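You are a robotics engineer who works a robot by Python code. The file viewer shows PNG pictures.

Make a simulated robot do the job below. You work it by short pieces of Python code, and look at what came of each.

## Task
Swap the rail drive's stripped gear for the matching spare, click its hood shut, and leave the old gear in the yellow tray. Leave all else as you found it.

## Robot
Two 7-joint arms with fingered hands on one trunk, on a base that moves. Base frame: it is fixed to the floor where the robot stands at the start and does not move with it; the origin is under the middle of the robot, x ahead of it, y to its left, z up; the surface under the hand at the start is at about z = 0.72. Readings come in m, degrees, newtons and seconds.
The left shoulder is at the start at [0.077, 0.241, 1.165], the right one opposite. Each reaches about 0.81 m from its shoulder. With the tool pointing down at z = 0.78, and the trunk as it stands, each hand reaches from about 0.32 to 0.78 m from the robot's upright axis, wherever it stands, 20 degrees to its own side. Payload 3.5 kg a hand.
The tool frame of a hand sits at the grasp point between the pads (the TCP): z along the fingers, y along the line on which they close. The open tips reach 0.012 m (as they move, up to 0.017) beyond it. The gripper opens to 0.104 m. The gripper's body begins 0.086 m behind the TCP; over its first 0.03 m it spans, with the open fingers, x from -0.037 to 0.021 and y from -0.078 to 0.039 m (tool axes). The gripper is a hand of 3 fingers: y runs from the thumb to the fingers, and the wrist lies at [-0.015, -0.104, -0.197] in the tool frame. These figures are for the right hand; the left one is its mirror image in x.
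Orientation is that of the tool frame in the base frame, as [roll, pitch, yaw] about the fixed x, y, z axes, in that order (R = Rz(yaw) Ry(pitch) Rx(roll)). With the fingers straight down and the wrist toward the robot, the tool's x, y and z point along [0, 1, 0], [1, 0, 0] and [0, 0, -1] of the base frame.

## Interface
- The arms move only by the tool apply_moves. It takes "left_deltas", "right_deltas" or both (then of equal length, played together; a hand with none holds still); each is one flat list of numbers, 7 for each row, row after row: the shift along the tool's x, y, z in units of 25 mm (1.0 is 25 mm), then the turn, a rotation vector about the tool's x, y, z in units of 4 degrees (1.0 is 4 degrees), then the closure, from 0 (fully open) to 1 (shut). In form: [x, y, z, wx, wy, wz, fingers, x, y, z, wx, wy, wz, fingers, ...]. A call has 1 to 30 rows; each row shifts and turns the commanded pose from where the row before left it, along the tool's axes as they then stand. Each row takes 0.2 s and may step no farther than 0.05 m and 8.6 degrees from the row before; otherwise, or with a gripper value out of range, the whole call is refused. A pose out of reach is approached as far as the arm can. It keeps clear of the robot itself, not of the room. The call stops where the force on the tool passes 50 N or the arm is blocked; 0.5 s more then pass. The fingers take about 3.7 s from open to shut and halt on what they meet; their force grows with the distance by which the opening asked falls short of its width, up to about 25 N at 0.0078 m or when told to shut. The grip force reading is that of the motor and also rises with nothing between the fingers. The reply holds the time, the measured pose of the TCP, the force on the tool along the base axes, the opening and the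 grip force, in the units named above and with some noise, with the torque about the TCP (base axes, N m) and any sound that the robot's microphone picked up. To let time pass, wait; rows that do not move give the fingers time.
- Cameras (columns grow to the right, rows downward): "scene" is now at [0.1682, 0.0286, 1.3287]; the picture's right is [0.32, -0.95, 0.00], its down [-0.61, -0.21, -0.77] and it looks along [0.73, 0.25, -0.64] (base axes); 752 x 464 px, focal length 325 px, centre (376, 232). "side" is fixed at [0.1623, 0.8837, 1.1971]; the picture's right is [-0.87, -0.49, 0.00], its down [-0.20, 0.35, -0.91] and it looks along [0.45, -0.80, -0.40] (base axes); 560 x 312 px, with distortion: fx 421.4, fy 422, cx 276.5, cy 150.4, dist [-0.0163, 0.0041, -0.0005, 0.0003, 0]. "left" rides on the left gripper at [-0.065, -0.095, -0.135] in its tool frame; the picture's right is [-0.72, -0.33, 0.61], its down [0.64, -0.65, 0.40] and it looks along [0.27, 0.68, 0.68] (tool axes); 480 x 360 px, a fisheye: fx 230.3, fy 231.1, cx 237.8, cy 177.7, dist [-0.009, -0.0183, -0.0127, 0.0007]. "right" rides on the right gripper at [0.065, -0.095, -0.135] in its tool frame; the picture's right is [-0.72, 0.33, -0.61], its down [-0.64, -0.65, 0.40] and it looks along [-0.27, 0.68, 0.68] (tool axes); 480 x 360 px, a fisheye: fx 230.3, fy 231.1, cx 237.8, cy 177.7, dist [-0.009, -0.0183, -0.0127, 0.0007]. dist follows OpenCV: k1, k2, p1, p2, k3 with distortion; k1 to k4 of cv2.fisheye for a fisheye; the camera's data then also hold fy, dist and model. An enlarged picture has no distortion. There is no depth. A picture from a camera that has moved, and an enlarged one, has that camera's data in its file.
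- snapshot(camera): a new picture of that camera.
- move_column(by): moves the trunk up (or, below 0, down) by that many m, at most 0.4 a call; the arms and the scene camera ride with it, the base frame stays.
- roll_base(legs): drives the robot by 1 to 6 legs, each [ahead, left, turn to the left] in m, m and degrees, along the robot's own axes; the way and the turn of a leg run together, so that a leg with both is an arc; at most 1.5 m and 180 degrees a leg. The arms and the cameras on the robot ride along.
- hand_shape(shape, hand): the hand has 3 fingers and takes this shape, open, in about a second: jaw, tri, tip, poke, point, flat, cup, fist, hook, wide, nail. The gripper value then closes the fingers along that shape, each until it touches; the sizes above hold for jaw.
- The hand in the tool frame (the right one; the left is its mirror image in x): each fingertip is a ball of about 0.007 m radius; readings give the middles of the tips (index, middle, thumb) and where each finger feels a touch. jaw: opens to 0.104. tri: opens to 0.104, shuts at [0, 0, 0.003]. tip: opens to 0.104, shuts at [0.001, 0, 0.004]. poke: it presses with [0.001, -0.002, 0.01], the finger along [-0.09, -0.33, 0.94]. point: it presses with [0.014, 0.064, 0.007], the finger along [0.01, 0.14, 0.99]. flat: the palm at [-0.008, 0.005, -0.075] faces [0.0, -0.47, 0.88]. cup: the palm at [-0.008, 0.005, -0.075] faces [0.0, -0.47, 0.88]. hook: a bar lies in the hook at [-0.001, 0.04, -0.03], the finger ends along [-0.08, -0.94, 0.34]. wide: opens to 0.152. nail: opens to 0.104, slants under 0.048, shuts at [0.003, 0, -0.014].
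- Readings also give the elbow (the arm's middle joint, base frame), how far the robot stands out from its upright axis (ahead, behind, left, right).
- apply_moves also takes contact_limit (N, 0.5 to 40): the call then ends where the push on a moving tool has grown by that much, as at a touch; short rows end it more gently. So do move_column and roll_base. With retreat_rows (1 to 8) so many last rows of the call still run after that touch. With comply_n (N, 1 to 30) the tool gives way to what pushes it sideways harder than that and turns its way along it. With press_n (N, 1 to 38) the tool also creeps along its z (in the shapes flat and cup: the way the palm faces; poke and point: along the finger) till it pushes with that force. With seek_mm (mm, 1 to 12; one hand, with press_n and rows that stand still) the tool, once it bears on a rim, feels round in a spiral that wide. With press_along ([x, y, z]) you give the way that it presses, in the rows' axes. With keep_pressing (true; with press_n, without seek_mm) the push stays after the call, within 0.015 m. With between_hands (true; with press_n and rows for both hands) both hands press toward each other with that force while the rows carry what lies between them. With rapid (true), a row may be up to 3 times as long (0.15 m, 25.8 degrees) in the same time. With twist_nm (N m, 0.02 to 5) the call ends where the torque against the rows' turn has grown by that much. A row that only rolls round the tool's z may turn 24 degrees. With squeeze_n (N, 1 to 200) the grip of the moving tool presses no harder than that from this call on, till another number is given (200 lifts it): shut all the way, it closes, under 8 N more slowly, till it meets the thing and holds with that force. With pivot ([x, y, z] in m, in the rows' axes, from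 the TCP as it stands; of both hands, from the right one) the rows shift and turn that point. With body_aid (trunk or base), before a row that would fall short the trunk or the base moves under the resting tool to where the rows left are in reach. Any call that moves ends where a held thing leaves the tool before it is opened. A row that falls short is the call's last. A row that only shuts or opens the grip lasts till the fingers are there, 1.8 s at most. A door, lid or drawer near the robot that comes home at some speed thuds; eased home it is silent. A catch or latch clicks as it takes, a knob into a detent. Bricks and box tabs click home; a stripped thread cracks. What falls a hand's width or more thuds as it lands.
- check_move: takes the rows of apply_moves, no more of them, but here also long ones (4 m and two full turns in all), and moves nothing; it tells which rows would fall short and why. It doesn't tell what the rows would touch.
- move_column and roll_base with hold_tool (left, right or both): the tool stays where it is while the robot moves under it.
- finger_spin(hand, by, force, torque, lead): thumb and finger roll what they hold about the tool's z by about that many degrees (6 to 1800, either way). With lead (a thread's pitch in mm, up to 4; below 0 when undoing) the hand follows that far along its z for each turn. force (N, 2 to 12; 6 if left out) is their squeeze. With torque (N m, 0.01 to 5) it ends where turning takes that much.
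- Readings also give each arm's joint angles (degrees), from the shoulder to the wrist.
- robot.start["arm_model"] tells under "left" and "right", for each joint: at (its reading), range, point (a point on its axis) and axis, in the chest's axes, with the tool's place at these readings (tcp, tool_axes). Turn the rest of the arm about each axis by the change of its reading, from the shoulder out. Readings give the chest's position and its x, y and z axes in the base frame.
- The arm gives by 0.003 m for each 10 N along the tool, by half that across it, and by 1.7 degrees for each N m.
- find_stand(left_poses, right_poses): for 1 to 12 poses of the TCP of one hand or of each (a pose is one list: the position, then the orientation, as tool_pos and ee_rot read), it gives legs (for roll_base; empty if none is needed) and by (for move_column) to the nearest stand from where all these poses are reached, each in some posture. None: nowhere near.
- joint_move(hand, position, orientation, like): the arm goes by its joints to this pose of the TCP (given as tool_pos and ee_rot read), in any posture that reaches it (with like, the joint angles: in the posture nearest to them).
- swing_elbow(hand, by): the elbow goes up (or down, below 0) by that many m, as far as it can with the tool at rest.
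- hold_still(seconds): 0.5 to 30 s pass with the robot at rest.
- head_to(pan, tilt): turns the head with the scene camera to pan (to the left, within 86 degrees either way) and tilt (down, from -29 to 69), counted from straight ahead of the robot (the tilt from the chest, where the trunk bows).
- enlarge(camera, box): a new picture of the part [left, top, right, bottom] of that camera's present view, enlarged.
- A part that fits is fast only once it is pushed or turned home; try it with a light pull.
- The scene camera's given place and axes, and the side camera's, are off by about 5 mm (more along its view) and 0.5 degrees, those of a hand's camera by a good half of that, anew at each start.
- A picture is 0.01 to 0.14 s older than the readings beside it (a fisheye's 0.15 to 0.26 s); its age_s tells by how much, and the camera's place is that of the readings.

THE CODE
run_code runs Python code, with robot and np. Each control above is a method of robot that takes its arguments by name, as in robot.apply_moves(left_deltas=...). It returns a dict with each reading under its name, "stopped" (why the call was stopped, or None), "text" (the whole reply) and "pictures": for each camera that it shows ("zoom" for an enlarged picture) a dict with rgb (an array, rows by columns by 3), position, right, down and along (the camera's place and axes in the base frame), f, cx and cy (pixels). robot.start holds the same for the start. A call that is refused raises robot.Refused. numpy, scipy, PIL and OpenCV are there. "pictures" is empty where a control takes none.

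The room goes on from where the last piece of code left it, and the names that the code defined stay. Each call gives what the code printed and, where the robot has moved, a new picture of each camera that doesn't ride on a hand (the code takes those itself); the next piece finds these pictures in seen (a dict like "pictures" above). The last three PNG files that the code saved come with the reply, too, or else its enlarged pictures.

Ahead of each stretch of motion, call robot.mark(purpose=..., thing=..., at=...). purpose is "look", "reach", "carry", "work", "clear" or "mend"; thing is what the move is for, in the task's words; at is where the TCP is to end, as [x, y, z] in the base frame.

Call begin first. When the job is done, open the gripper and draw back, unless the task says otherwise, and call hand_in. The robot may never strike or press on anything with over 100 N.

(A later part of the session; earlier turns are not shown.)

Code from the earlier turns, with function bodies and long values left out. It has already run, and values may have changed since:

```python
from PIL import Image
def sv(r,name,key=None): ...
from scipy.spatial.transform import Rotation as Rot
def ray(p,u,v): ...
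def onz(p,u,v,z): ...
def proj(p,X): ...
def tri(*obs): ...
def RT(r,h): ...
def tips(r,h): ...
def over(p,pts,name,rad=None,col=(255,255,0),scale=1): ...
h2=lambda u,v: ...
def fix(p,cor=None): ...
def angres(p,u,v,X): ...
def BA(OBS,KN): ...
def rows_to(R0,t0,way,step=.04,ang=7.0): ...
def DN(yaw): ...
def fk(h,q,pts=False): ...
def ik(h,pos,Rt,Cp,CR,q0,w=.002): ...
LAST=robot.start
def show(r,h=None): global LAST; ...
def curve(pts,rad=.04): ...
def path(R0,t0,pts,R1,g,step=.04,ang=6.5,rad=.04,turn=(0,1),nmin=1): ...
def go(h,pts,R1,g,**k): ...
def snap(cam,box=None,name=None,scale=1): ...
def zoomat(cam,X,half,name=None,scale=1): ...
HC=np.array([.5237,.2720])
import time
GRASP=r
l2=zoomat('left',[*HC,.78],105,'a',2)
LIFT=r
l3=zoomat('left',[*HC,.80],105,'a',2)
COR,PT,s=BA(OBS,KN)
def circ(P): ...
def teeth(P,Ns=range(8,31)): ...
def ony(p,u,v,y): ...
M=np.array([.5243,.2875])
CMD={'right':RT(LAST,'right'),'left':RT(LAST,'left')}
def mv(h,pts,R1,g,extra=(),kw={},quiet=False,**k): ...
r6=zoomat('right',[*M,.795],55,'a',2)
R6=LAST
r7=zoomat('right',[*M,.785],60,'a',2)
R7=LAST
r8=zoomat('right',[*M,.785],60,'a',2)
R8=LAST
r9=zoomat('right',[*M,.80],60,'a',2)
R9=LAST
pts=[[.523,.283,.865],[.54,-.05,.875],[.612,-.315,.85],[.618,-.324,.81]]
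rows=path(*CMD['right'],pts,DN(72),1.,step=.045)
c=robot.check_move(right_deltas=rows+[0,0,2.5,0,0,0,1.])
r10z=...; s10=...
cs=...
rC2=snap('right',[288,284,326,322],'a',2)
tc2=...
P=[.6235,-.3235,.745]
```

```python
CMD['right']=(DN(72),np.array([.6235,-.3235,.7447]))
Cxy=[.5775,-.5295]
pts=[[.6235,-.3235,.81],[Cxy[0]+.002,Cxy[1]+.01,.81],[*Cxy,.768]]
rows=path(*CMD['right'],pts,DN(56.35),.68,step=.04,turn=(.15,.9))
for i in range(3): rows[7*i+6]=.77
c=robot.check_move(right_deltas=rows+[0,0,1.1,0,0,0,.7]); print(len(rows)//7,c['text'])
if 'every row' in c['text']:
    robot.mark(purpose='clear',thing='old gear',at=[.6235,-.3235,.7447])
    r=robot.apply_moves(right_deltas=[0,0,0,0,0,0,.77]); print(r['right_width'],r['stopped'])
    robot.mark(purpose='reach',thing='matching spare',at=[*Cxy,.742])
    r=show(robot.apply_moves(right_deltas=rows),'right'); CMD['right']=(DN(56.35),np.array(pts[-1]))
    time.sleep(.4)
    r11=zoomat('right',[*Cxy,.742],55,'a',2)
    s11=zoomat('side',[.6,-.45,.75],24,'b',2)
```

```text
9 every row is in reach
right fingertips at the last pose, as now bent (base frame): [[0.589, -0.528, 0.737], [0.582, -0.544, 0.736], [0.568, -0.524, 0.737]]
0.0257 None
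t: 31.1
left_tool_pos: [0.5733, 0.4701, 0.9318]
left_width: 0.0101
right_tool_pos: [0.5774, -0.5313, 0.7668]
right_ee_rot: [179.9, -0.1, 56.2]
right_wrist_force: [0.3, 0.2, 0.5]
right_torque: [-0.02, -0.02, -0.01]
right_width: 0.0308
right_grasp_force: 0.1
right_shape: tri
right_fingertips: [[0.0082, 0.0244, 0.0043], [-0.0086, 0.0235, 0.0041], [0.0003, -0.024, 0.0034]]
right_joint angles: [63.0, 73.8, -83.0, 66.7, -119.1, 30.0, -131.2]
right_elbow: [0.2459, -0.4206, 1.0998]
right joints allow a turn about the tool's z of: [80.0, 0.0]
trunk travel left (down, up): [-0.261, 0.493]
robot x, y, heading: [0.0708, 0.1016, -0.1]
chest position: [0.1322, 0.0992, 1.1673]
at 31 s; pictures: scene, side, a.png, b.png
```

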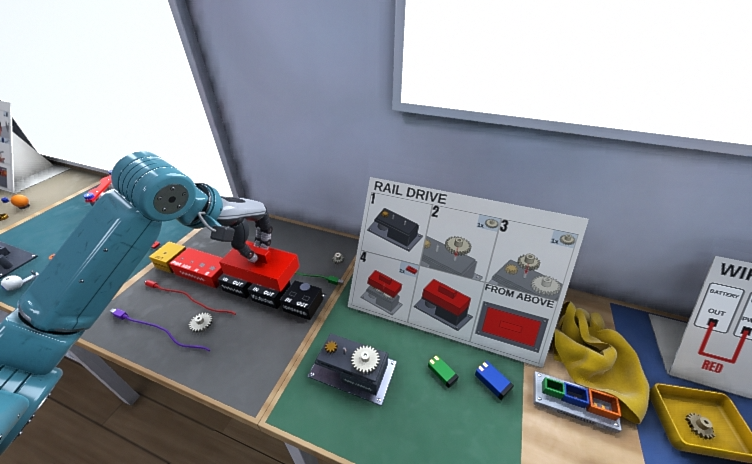

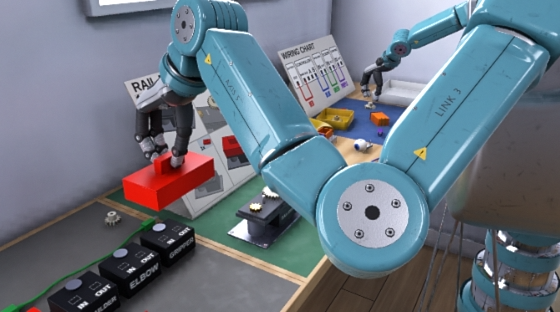

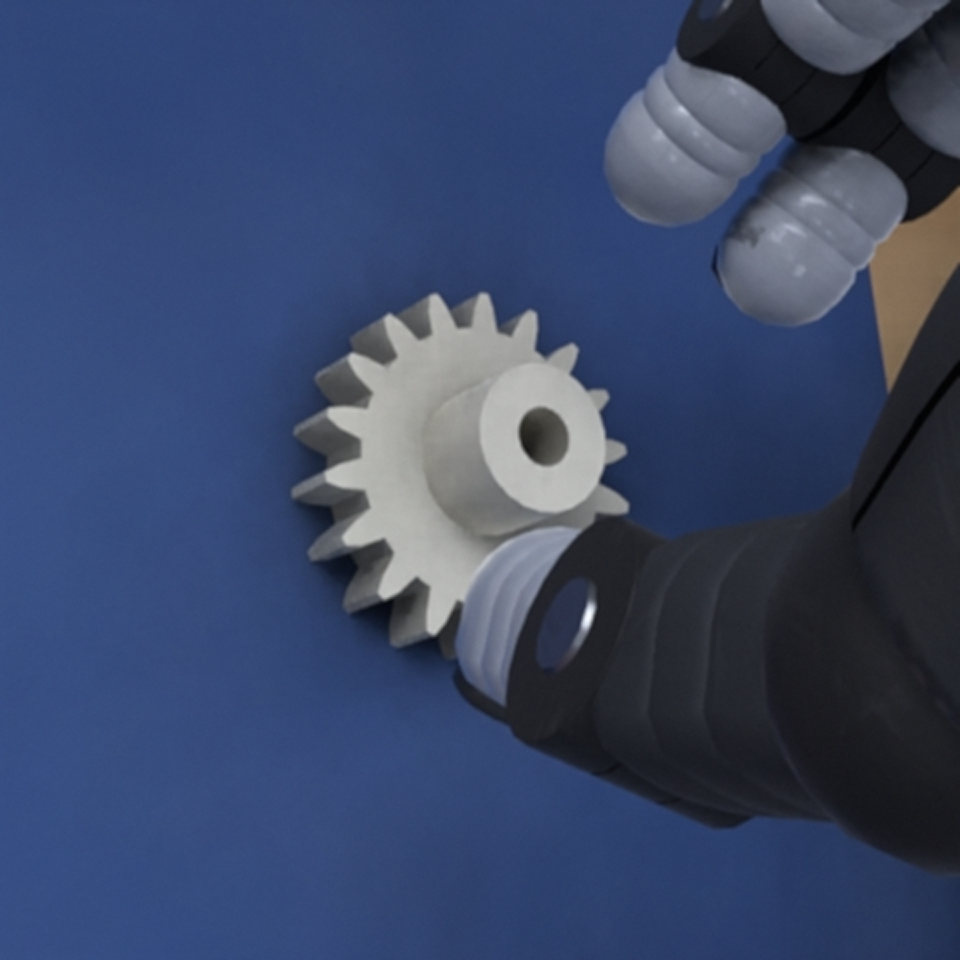

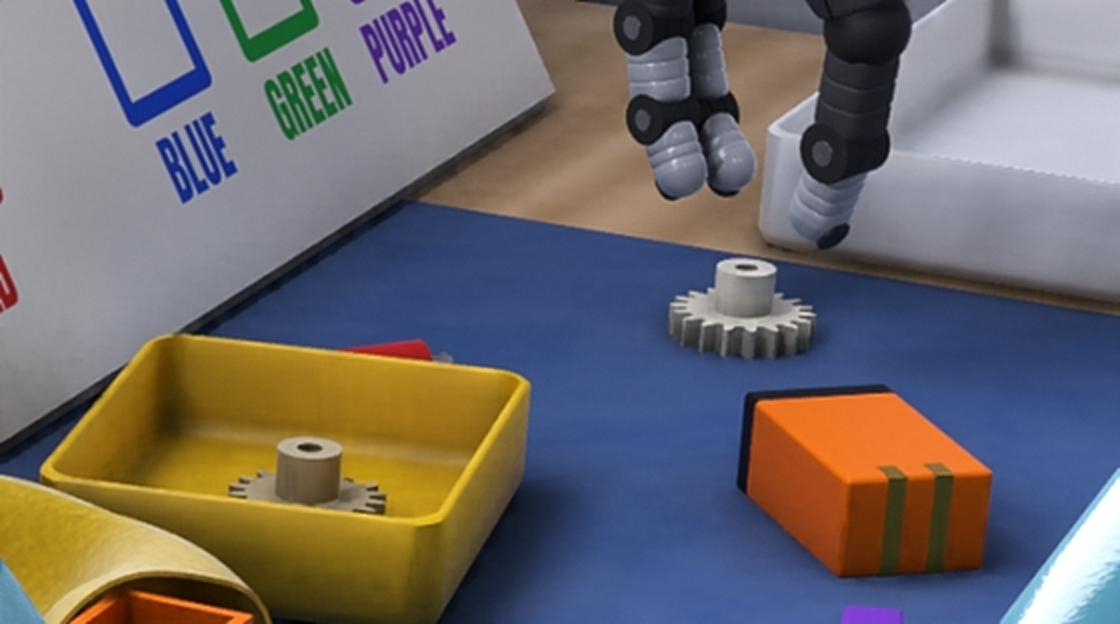

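```python
def mount(ps,h):
    Rs=[];ts=[]
    for p,r in ps:
        R,t=RT(r,h); Rs.append(R.T@np.stack([p['right'],p['down'],p['along']],1)); ts.append(R.T@(p['position']-t))
    print(np.array(ts))
    return Rot.from_matrix(np.array(Rs)).mean().as_matrix(),np.mean(ts,0)
MT={'right':mount([(r6,R6),(r7,R7),(r8,R8),(r9,R9),(r11,LAST)],'right'),'left':mount([(l2,GRASP),(l3,LIFT)],'left')}
def tf(p):
    q=dict(p); R,t=MT[p['cam']]; q['position']=t; q['right'],q['down'],q['along']=R.T; return fix(q)
def fitgear(p,tp,rad=.0198,N=18):
    q=tf(p); P=np.array([onz(q,*h2(*u),0.02) for u in tp]); c,r=circ(P)
    z=q['position'][2]+(0.02-q['position'][2])*rad/r
    return round(z,4),teeth(np.array([onz(q,*h2(*u),z) for u in tp]),[N])
t6=[(568,396),(534,345),(491,309),(440,291),(387,292),(337,313),(296,354),(286,547),(324,604),(375,643),(433,657)]
z,o=fitgear(r6,t6); print('r6',z,o,onz(tf(r6),*h2(495,440),z-.012))
t11=[(627,508),(626,450),(608,394),(575,345),(532,311),(485,293),(435,294),(389,315),(352,356),(329,412),(328,475),(345,538),(382,594),(431,632)]
z,o=fitgear(r11,t11); print('r11',z,o,onz(tf(r11),*h2(544,436),z-.012))
print('r7',onz(tf(r7),*h2(536,434),-.0003),'r8',onz(tf(r8),*h2(544,428),-.0003),'r9',onz(tf(r9),*h2(643,379),-.0003))
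R,t=RT(LAST,'right')
for a,b in [((671,161),(680,172)),((785,261),(731,167)),((544,436),(745,266))]:
    x=tri((fix(r11),*h2(*a)),(fix(s11),*h2(*b))); print(R.T@(x[0]-t),x[1])
```

```text
[[ 0.0643 -0.0955 -0.1348]
 [ 0.0649 -0.0955 -0.1354]
 [ 0.0657 -0.0948 -0.1335]
 [ 0.0634 -0.095  -0.1362]
 [ 0.0645 -0.0952 -0.1348]]
[[-0.0654 -0.0958 -0.1356]
 [-0.0645 -0.0957 -0.1369]]
r6 0.0404 (array([ 0.0018, -0.0018]), np.float64(0.0198), 18, np.float64(0.997), np.float64(1.37)) [ 0.0018 -0.0019  0.0284]
r11 0.0428 (array([-0.0045,  0.0052]), np.float64(0.0198), 18, np.float64(0.994), np.float64(1.04)) [-0.0045  0.0051  0.0308]
r7 [-0.0023 -0.0009 -0.0003] r8 [-0.002  -0.0004 -0.0003] r9 [-0.0019 -0.0003 -0.0003]
[ 0.0095  0.017  -0.0025] [0.0003, 0.0003]
[-0.007   0.0167 -0.002 ] [0.0009, 0.0009]
[-0.0006 -0.0019  0.0203] [0.0002, 0.0002]
at 31 s; pictures: none, as the robot has not moved
```

```python
for p in (r6,r7,r11): print(p['f'],p['cx'],p['cy'],p['age_s'])
r11b=zoomat('right',[*Cxy,.742],55,'a',2)
print(r11b['f'],r11b['cx'],r11b['cy'],r11b['position'],r11['position'])
def ring(c,rad,z,n=36,ph=0): 
    a=np.radians(ph)+np.arange(n)*2*np.pi/n; return np.c_[c[0]+rad*np.cos(a),c[1]+rad*np.sin(a),np.full(n,z)]
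def gearpts(c,z,ph,rad=.0198): return np.vstack([ring(c,rad,z,18,ph),ring(c,rad,z+.008,18,ph),ring(c,.008,z-.012),ring(c,.003,z-.012,12)])
over(tf(r6),gearpts([.0018,-.0018],.0404,1.37),'b',scale=2,col=(255,0,0))
over(tf(r11),gearpts([-.0045,.0052],.0428,1.04),'c',scale=2,col=(255,0,0))
```

```text
881.5 360.1 2.5 0.21
823.1 281.0 40.0 0.195
884.4 355.5 6.8 0.21
884.4 355.5 6.8 [ 0.5338 -0.4248  0.9015] [ 0.5338 -0.4248  0.9015]
at 31 s; pictures: a.png, b.png, c.png
```

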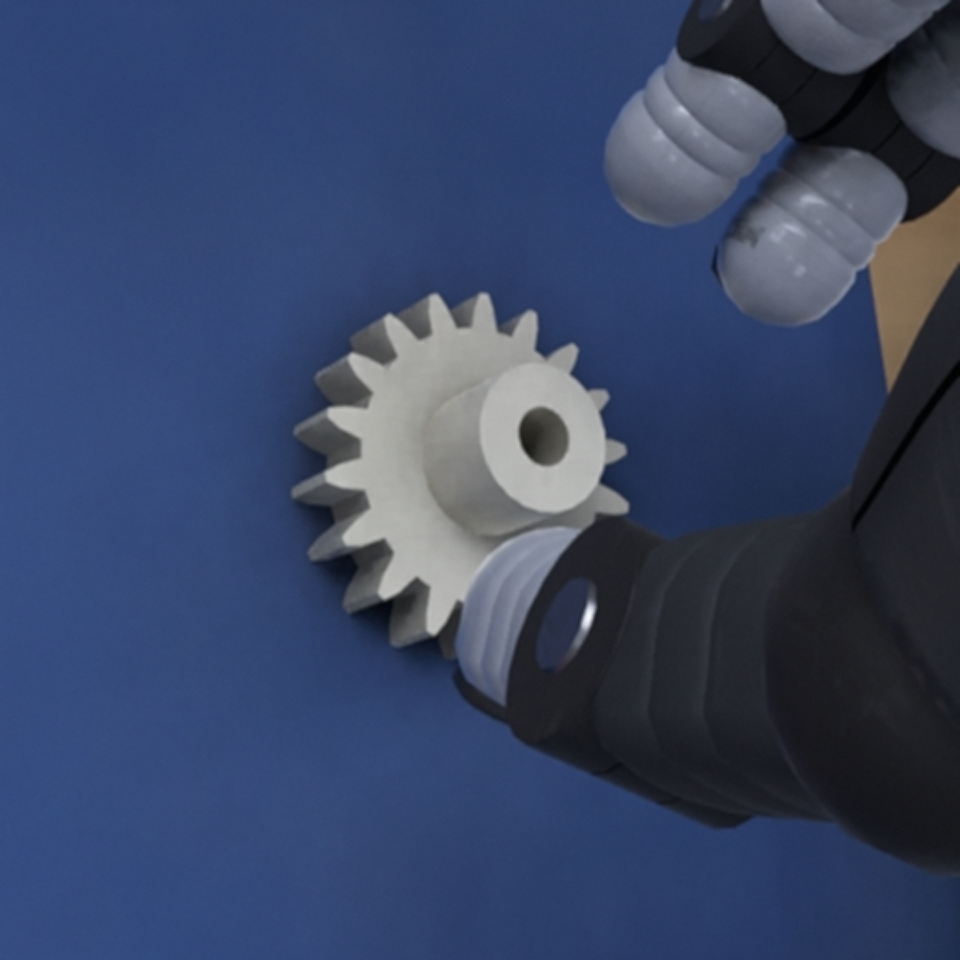

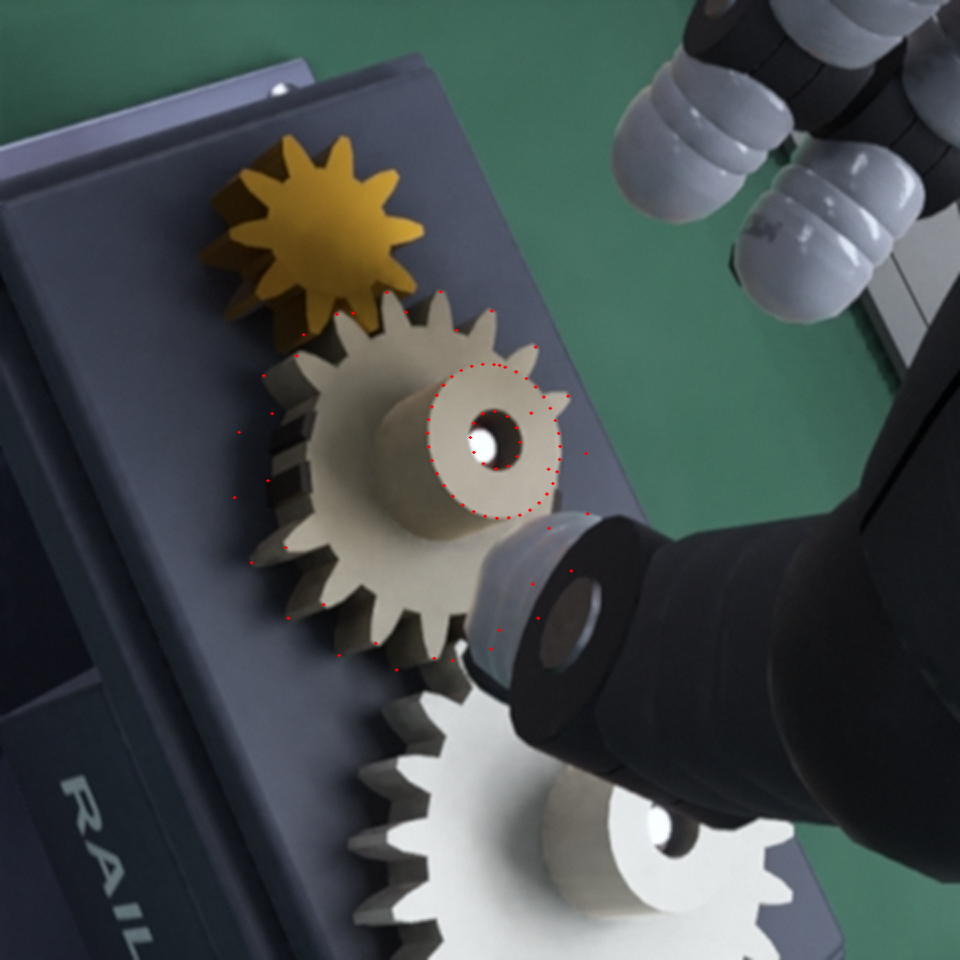

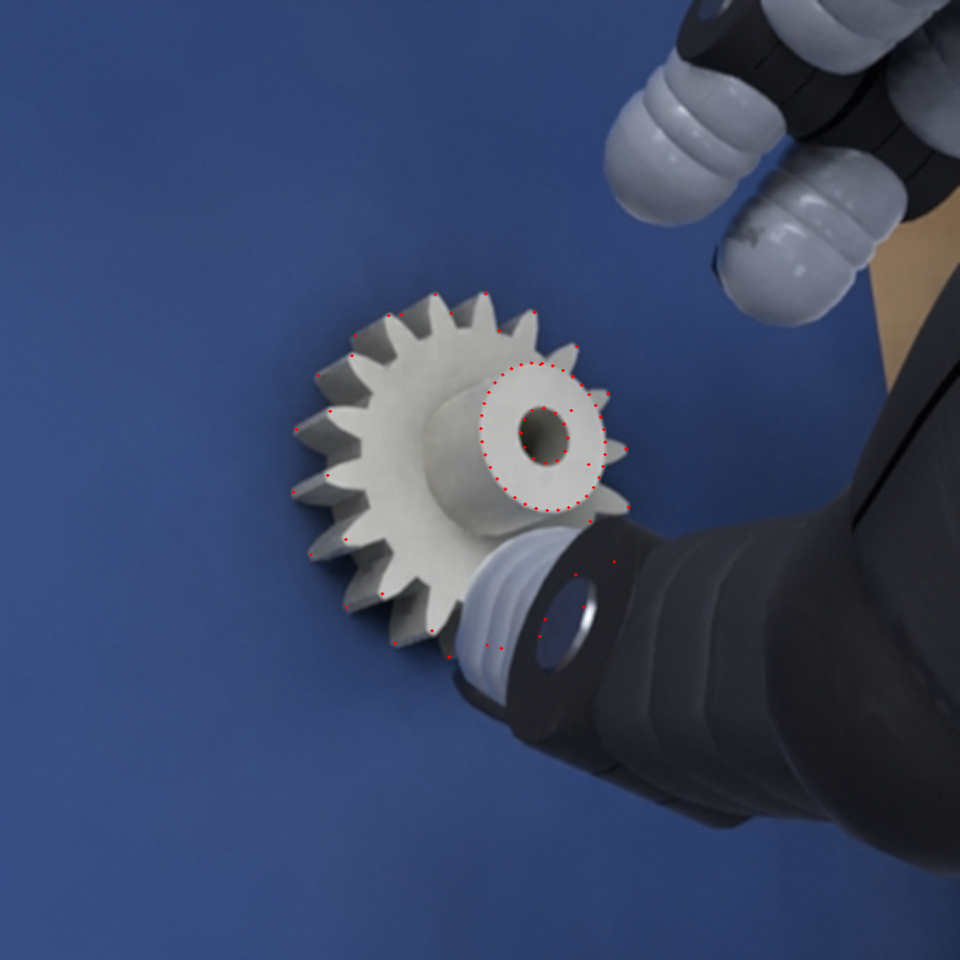

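```python
R,t=CMD['right']; P=t+R@np.array([-.0022,.0035,.0262])
robot.mark(purpose='reach',thing='matching spare',at=P.tolist())
r=mv('right',[P],None,.74,step=.012,kw=dict(contact_limit=5))
time.sleep(.4)
r12=zoomat('right',P-[0,0,.008],55,'a',2)
s12=zoomat('side',[*Cxy,.745],14,'b',2)
```

```text
t: 32.7
left_tool_pos: [0.5734, 0.4702, 0.9317]
left_width: 0.0101
right_tool_pos: [0.5792, -0.5349, 0.7416]
right_ee_rot: [179.9, 0.0, 56.2]
right_wrist_force: [0.0, 0.4, -0.2]
right_torque: [0.02, -0.02, 0.01]
right_width: 0.0272
right_grasp_force: 0.1
right_shape: tri
right_fingertips: [[0.0077, 0.0205, 0.0042], [-0.0076, 0.0212, 0.0042], [0.0004, -0.0216, 0.0027]]
right_joint angles: [60.8, 69.8, -83.7, 60.1, -117.1, 26.2, -133.4]
right_elbow: [0.2588, -0.414, 1.0838]
right joints allow a turn about the tool's z of: [70.0, 0.0]
trunk travel left (down, up): [-0.261, 0.493]
robot x, y, heading: [0.0709, 0.1016, -0.1]
chest position: [0.1322, 0.0992, 1.1673]
at 33 s; pictures: scene, side, a.png, b.png
```

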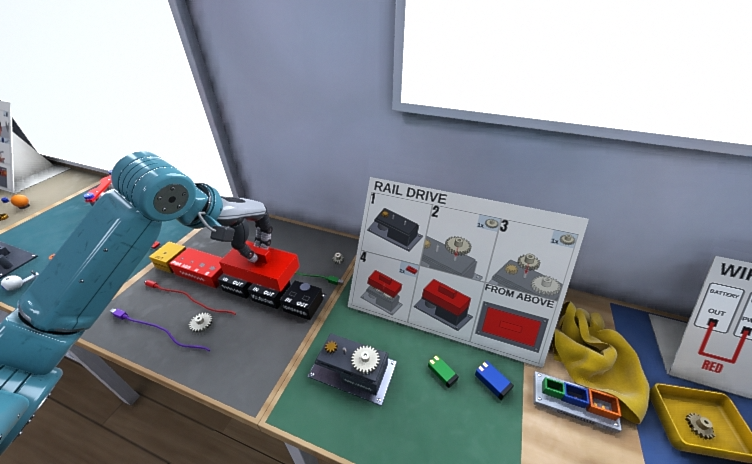

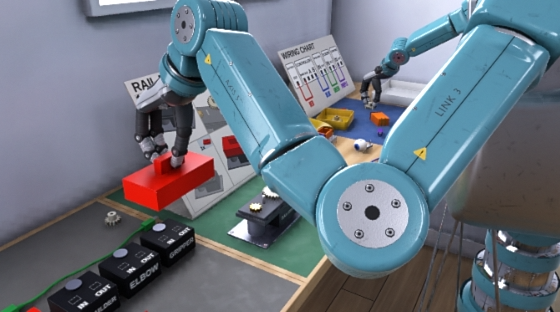

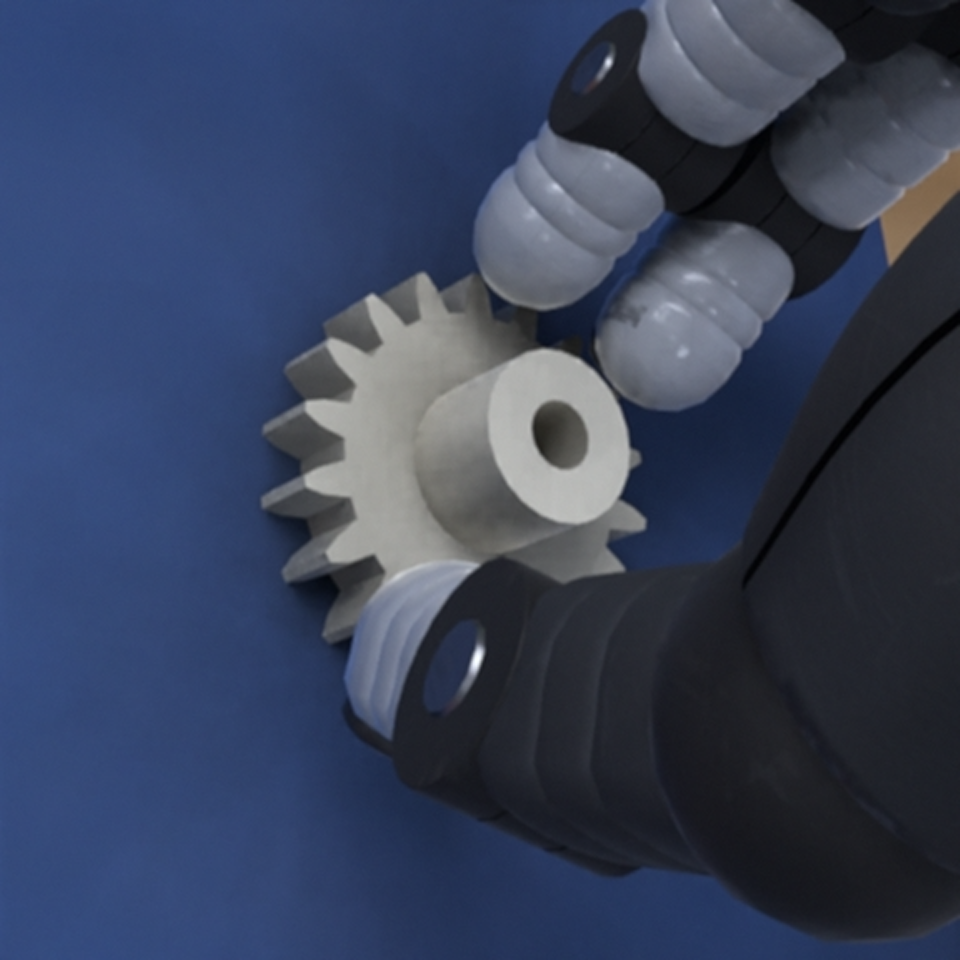

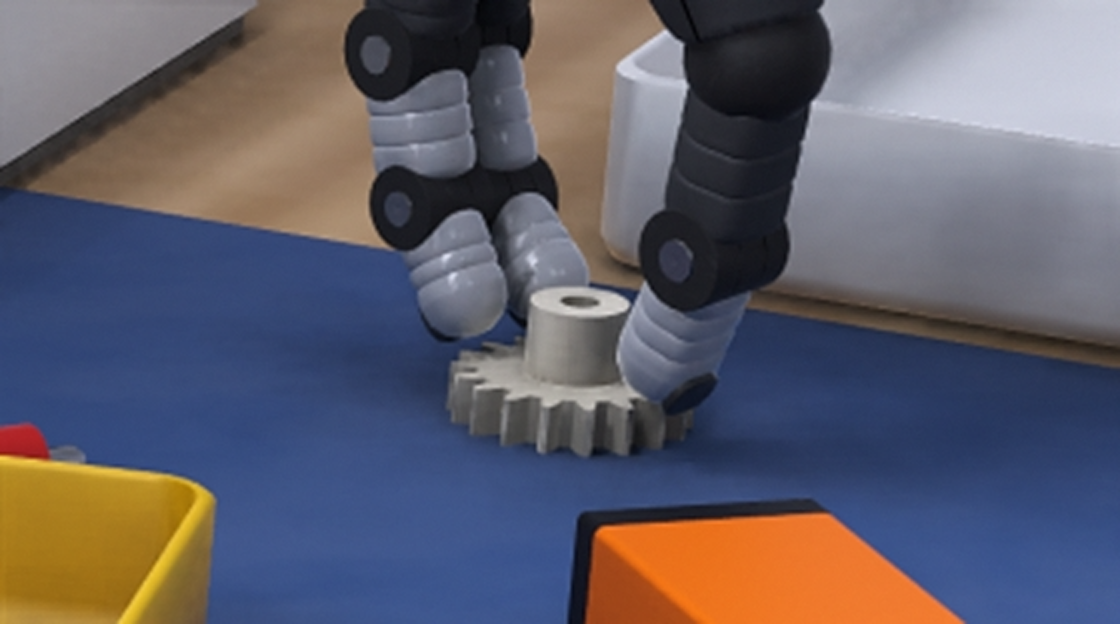

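```python
t12=[(646,524),(640,458),(423,273),(370,296),(329,340),(307,404),(307,480),(328,556)]
z,o=fitgear(r12,t12); print('r12',z,o,onz(tf(r12),*h2(560,434),z-.012))
t7=[(414,288),(365,306),(329,347),(326,540)]
R,t=RT(LAST,'right')
for a,b in [((541,243),(463,299)),((665,344),(547,288)),((560,434),(580,301)),((422,660),(664,363))]:
    x=tri((fix(r12),*h2(*a)),(fix(s12),*h2(*b))); print(R.T@(x[0]-t),x[1])
# hub size comparison on the plane z=0
def hubfit(p,pts):
    return circ(np.array([onz(tf(p),*h2(*u),0.) for u in pts]))
print(hubfit(r7,[(526,357),(473,418),(599,452),(548,516)]),hubfit(r12,[(549,349),(490,413),(630,456),(571,523)]))
over(tf(r7),gearpts([-.0023,-.0009],.0117,1.37),'b',scale=2,col=(255,0,0))
over(tf(r12),gearpts(o[0],z,o[4]),'c',scale=2,col=(255,0,0))
```

```text
r12 0.012 (array([-0.001 ,  0.0005]), np.float64(0.0198), 18, np.float64(0.998), np.float64(1.14)) [-0.001   0.0005  0.    ]
[ 0.0091  0.0139 -0.0006] [0.0004, 0.0004]
[-0.0078  0.0143 -0.0001] [0.0008, 0.0008]
[ 0.0008 -0.0045 -0.0043] [0.0009, 0.0009]
[ 0.0019 -0.0271 -0.0004] [0.0013, 0.0013]
(array([-0.0027, -0.0007]), np.float64(0.008021883845464265)) (array([-0.0012,  0.0006]), np.float64(0.008022195174493072))
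at 33 s; pictures: b.png, c.png
```

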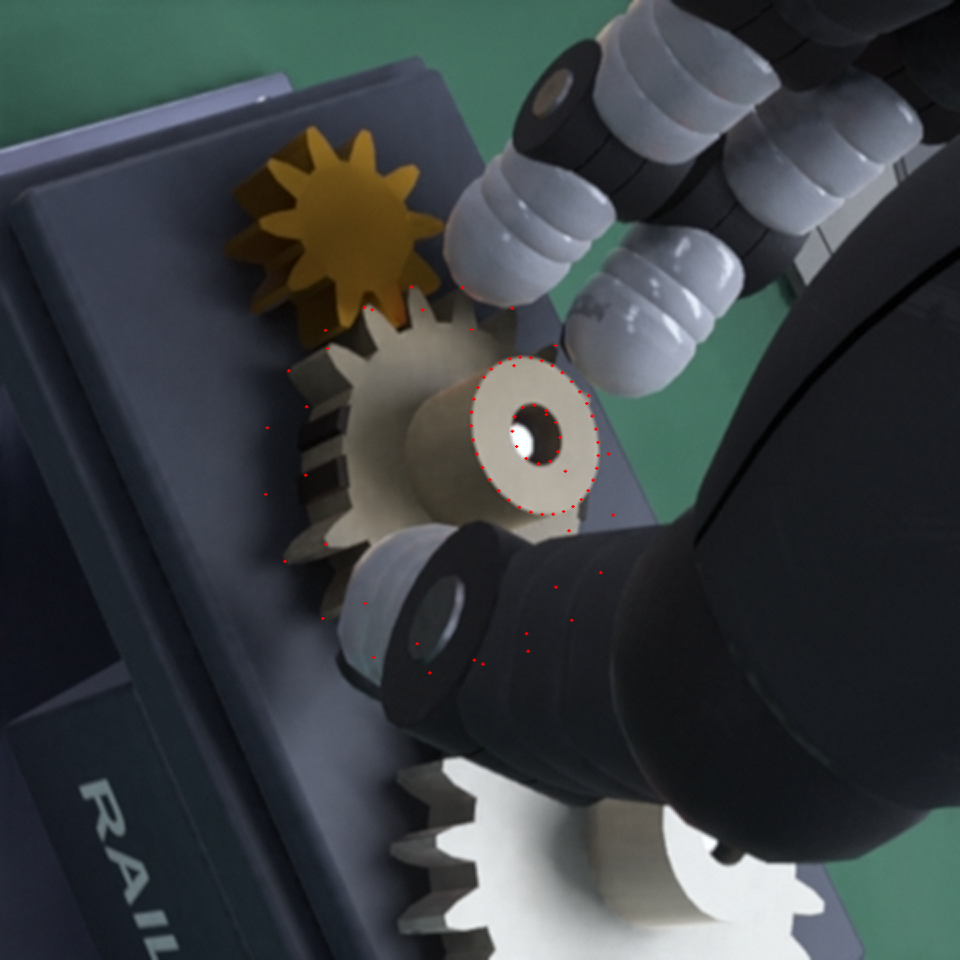

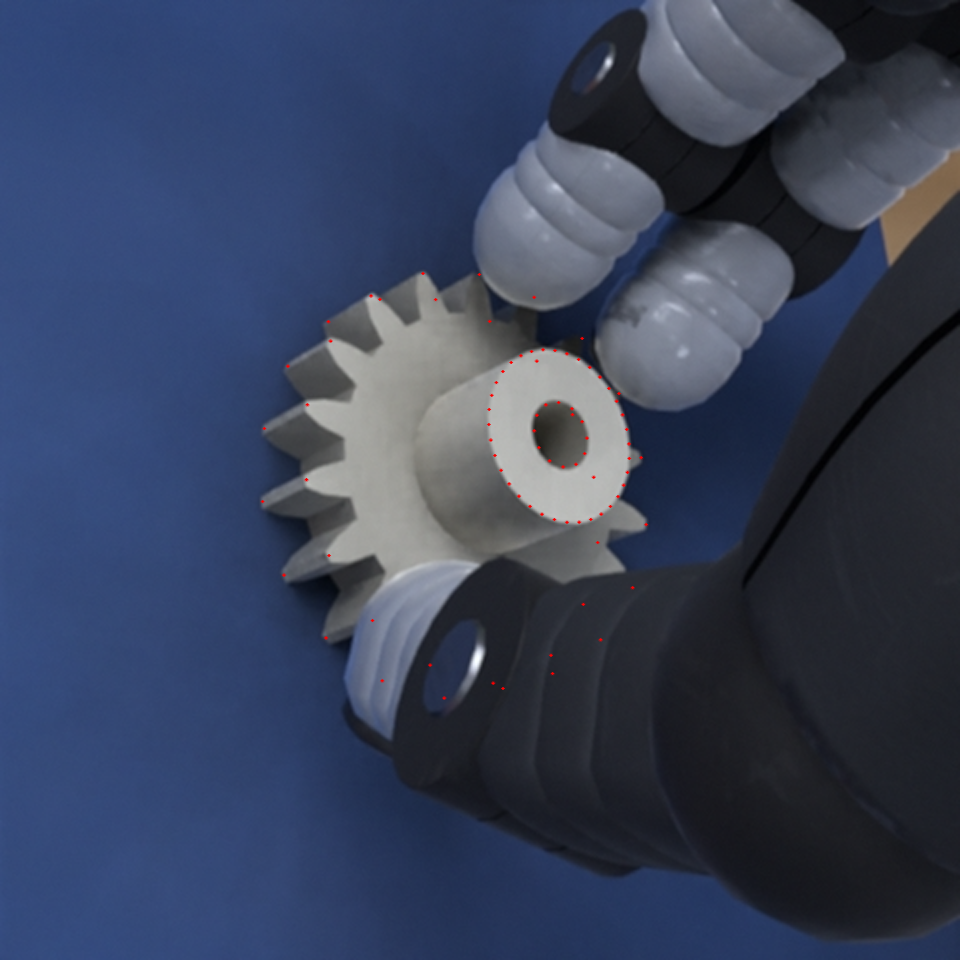

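```python
robot.mark(purpose='reach',thing='matching spare',at=P.tolist())
r=show(robot.apply_moves(right_deltas=[0,0,0,0,0,0,1.]*3,squeeze_n=15),'right')
time.sleep(.3)
r13=zoomat('right',P-[0,0,.008],55,'a',2)
s13=zoomat('side',[*Cxy,.745],14,'b',2)
```

```text
t: 34.8
left_tool_pos: [0.5733, 0.4702, 0.9317]
left_width: 0.0103
right_tool_pos: [0.5794, -0.5348, 0.7418]
right_ee_rot: [179.9, 0.0, 56.2]
right_wrist_force: [-0.1, 1.0, 0.7]
right_mean force: [-0.1, -0.1, 0.1]
right_torque: [-0.01, -0.01, 0.03]
right_width: 0.0069
right_grasp_force: 12.2
right_shape: tri
right_fingertips: [[0.0091, 0.0089, 0.0046], [-0.0087, 0.0092, 0.0041], [0.0014, -0.0103, 0.0024]]
right_touch: [[0.0064, 0.0069, 0.0043], [-0.0065, 0.0064, 0.0038], [0.0007, -0.0057, 0.0029]]
right_joint angles: [60.8, 69.8, -83.6, 60.1, -117.2, 26.2, -133.3]
right_elbow: [0.2588, -0.414, 1.0838]
right joints allow a turn about the tool's z of: [70.0, 0.0]
trunk travel left (down, up): [-0.261, 0.493]
robot x, y, heading: [0.0708, 0.1016, -0.1]
chest position: [0.1322, 0.0992, 1.1673]
at 35 s; pictures: scene, side, a.png, b.png
```

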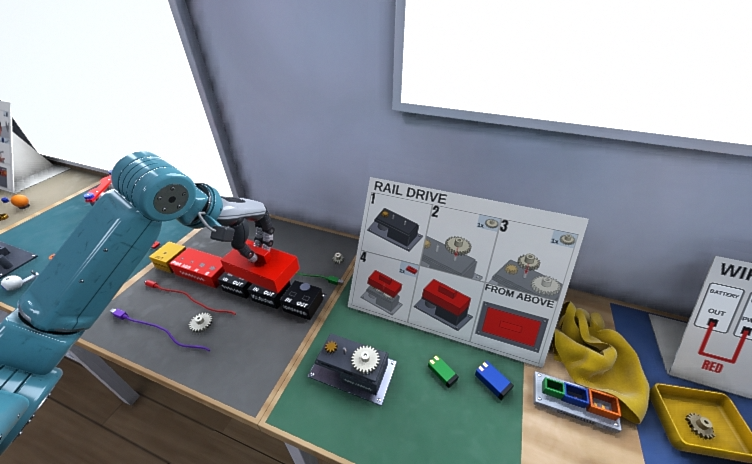

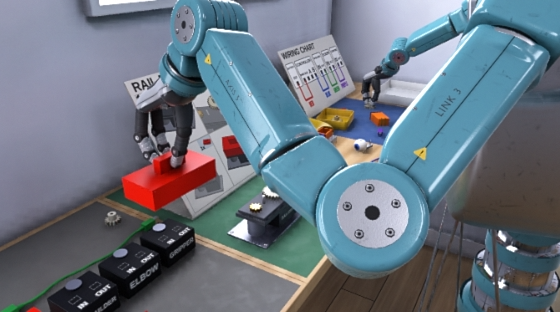

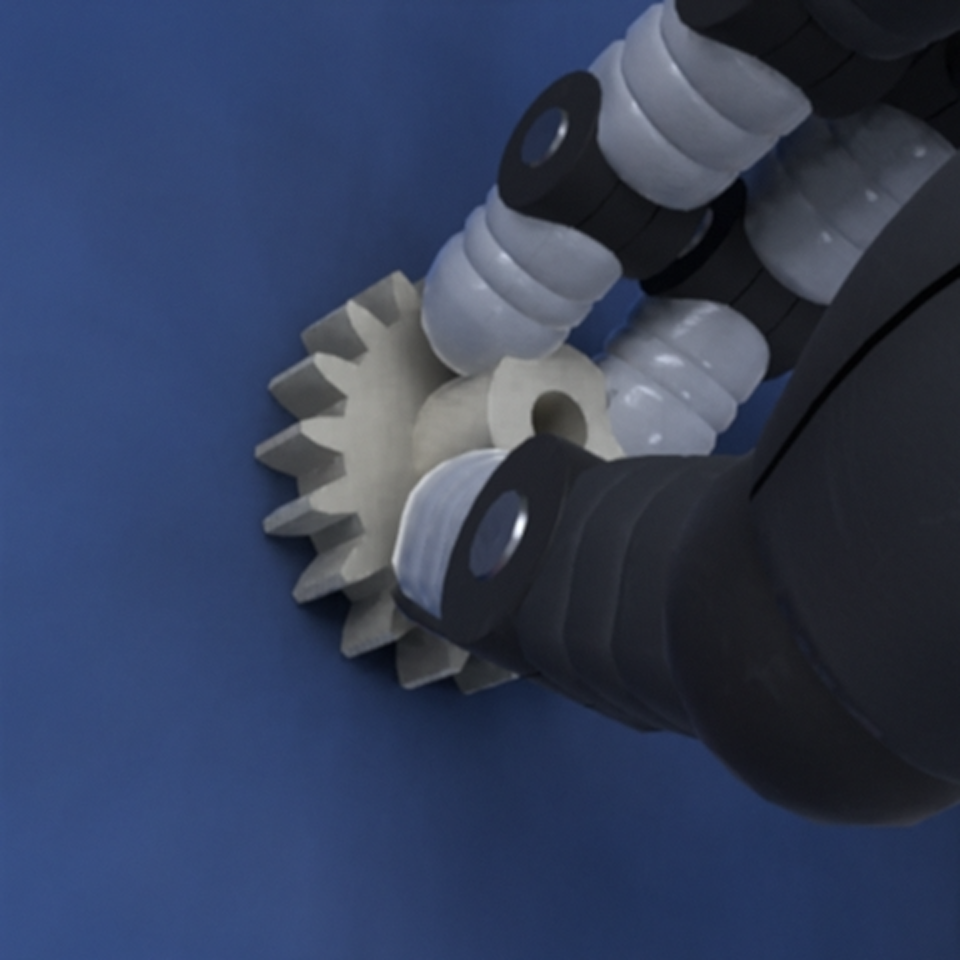

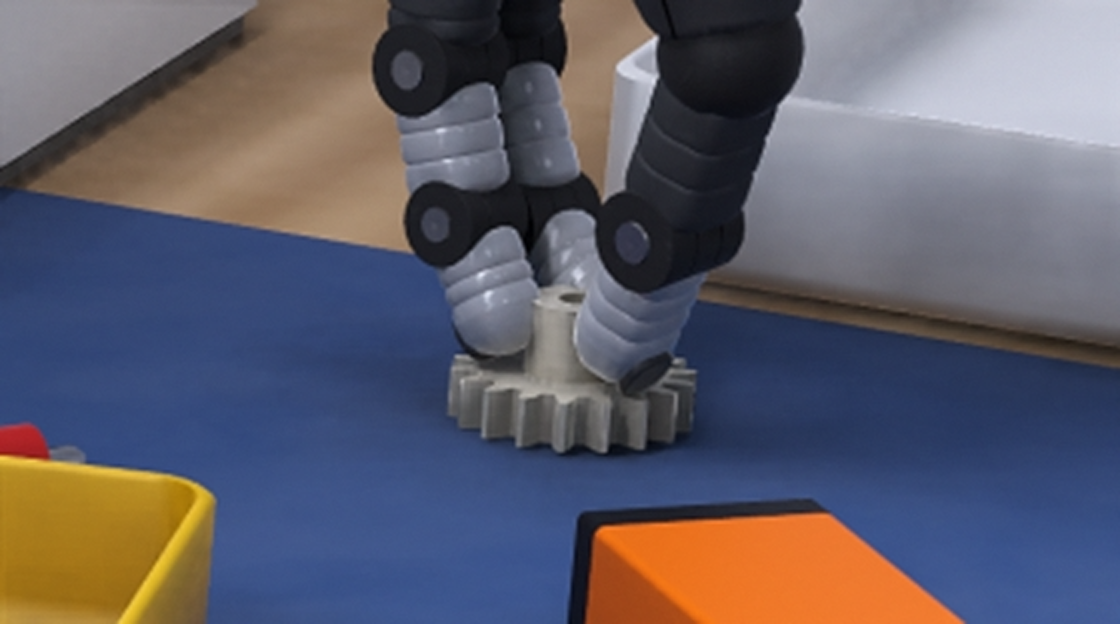

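```python
for k in LAST:
    if k.startswith('left'): print(k,LAST[k])
l13=snap('left',[170,110,380,320],'a',2)
s13h=snap('side',[100,130,240,215],'b',2)
Rg,tg=RT(GRASP,'left')
HP=np.array([PT[n] for n in ['NL','FL','FR','NR','bNL','bNR']])
HT=(HP-tg)@Rg
over(tf(l13),HT,'a',scale=2); over(tf(l3),HT,'c',scale=2)
```

```text
left_tool_pos [0.5733, 0.4702, 0.9317]
left_ee_rot [179.9, 0.4, 88.3]
left_wrist_force [-0.3, 0.7, -1.2]
left_mean force [0.05, -0.05, -0.5]
left_torque [0.02, 0.01, 0.0]
left_width 0.0103
left_grasp_force 24.4
left_shape jaw
left_fingertips [[-0.007, 0.0123, 0.0029], [0.0126, 0.0132, 0.0032], [0.0022, -0.0133, 0.0025]]
left_touch [[-0.0087, 0.007, 0.003], [0.0135, 0.0093, 0.0033], [0.0011, -0.0078, 0.0037]]
left_joint angles [27.7, 47.7, 0.2, 117.0, 45.9, -89.9, 18.2]
left_elbow [0.2447, 0.5608, 0.9796]
at 35 s; pictures: b.png, a.png, c.png
```

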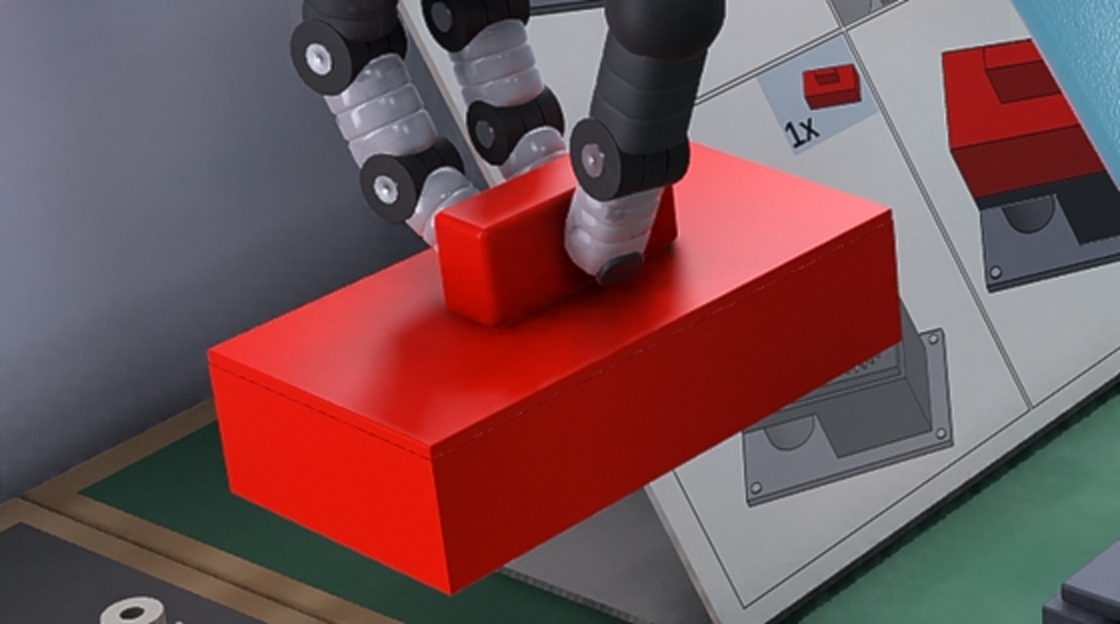

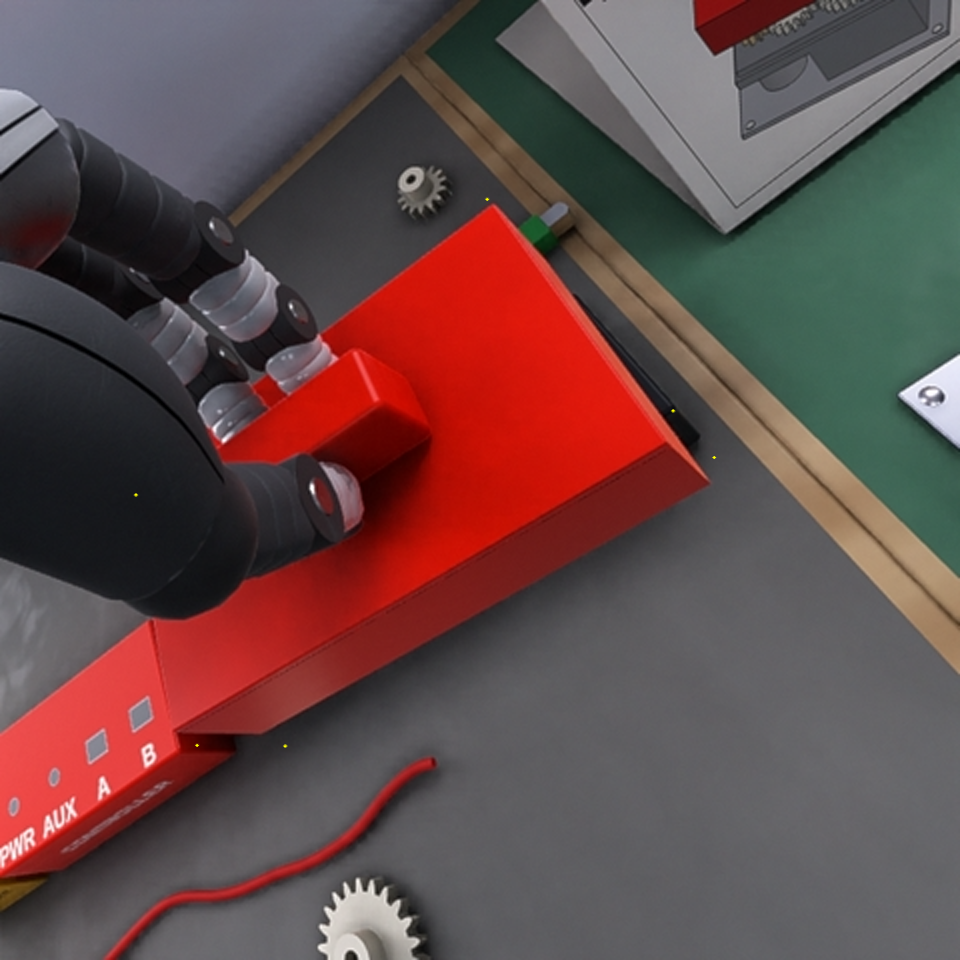

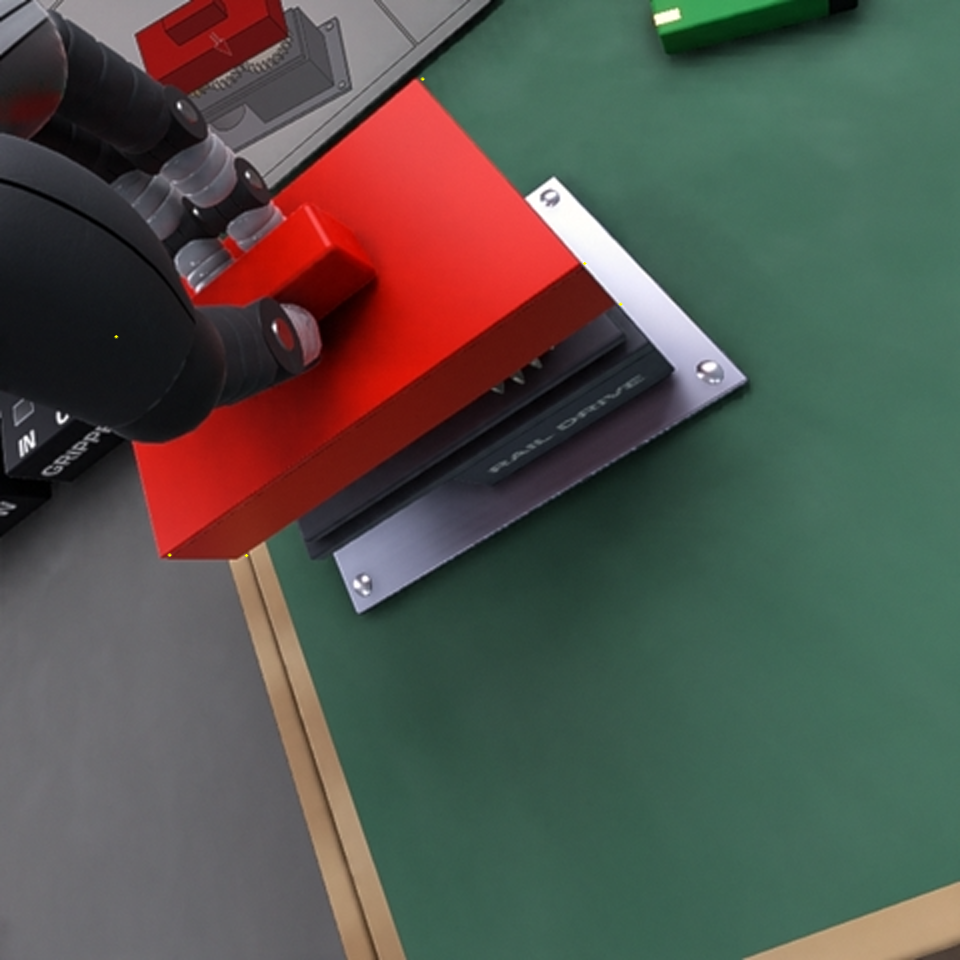

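```python
r=robot.hold_still(seconds=.5); LAST=r
for k in r:
    if k.startswith('left') and k[5:] in('width','grasp_force','fingertips','touch'): print(k,r[k])
l14=snap('left',[170,110,380,320])
s14h=snap('side',[100,130,240,215],'b',2)
over(tf(l14),HT,'a',scale=2)
d=np.abs(l14['rgb'].astype(int)-l13['rgb']).clip(0,63)*4
Image.fromarray(d.astype(np.uint8)).save('c.png')
```

```text
left_width 0.0106
left_grasp_force 24.9
left_fingertips [[-0.0061, 0.0123, 0.0036], [0.0131, 0.0122, 0.0045], [-0.0006, -0.014, 0.0019]]
left_touch [[-0.0066, 0.0074, 0.0032], [0.0134, 0.0082, 0.0037], [0.0003, -0.0072, 0.0026]]
at 35 s; pictures: scene, side, b.png, a.png, c.png
```

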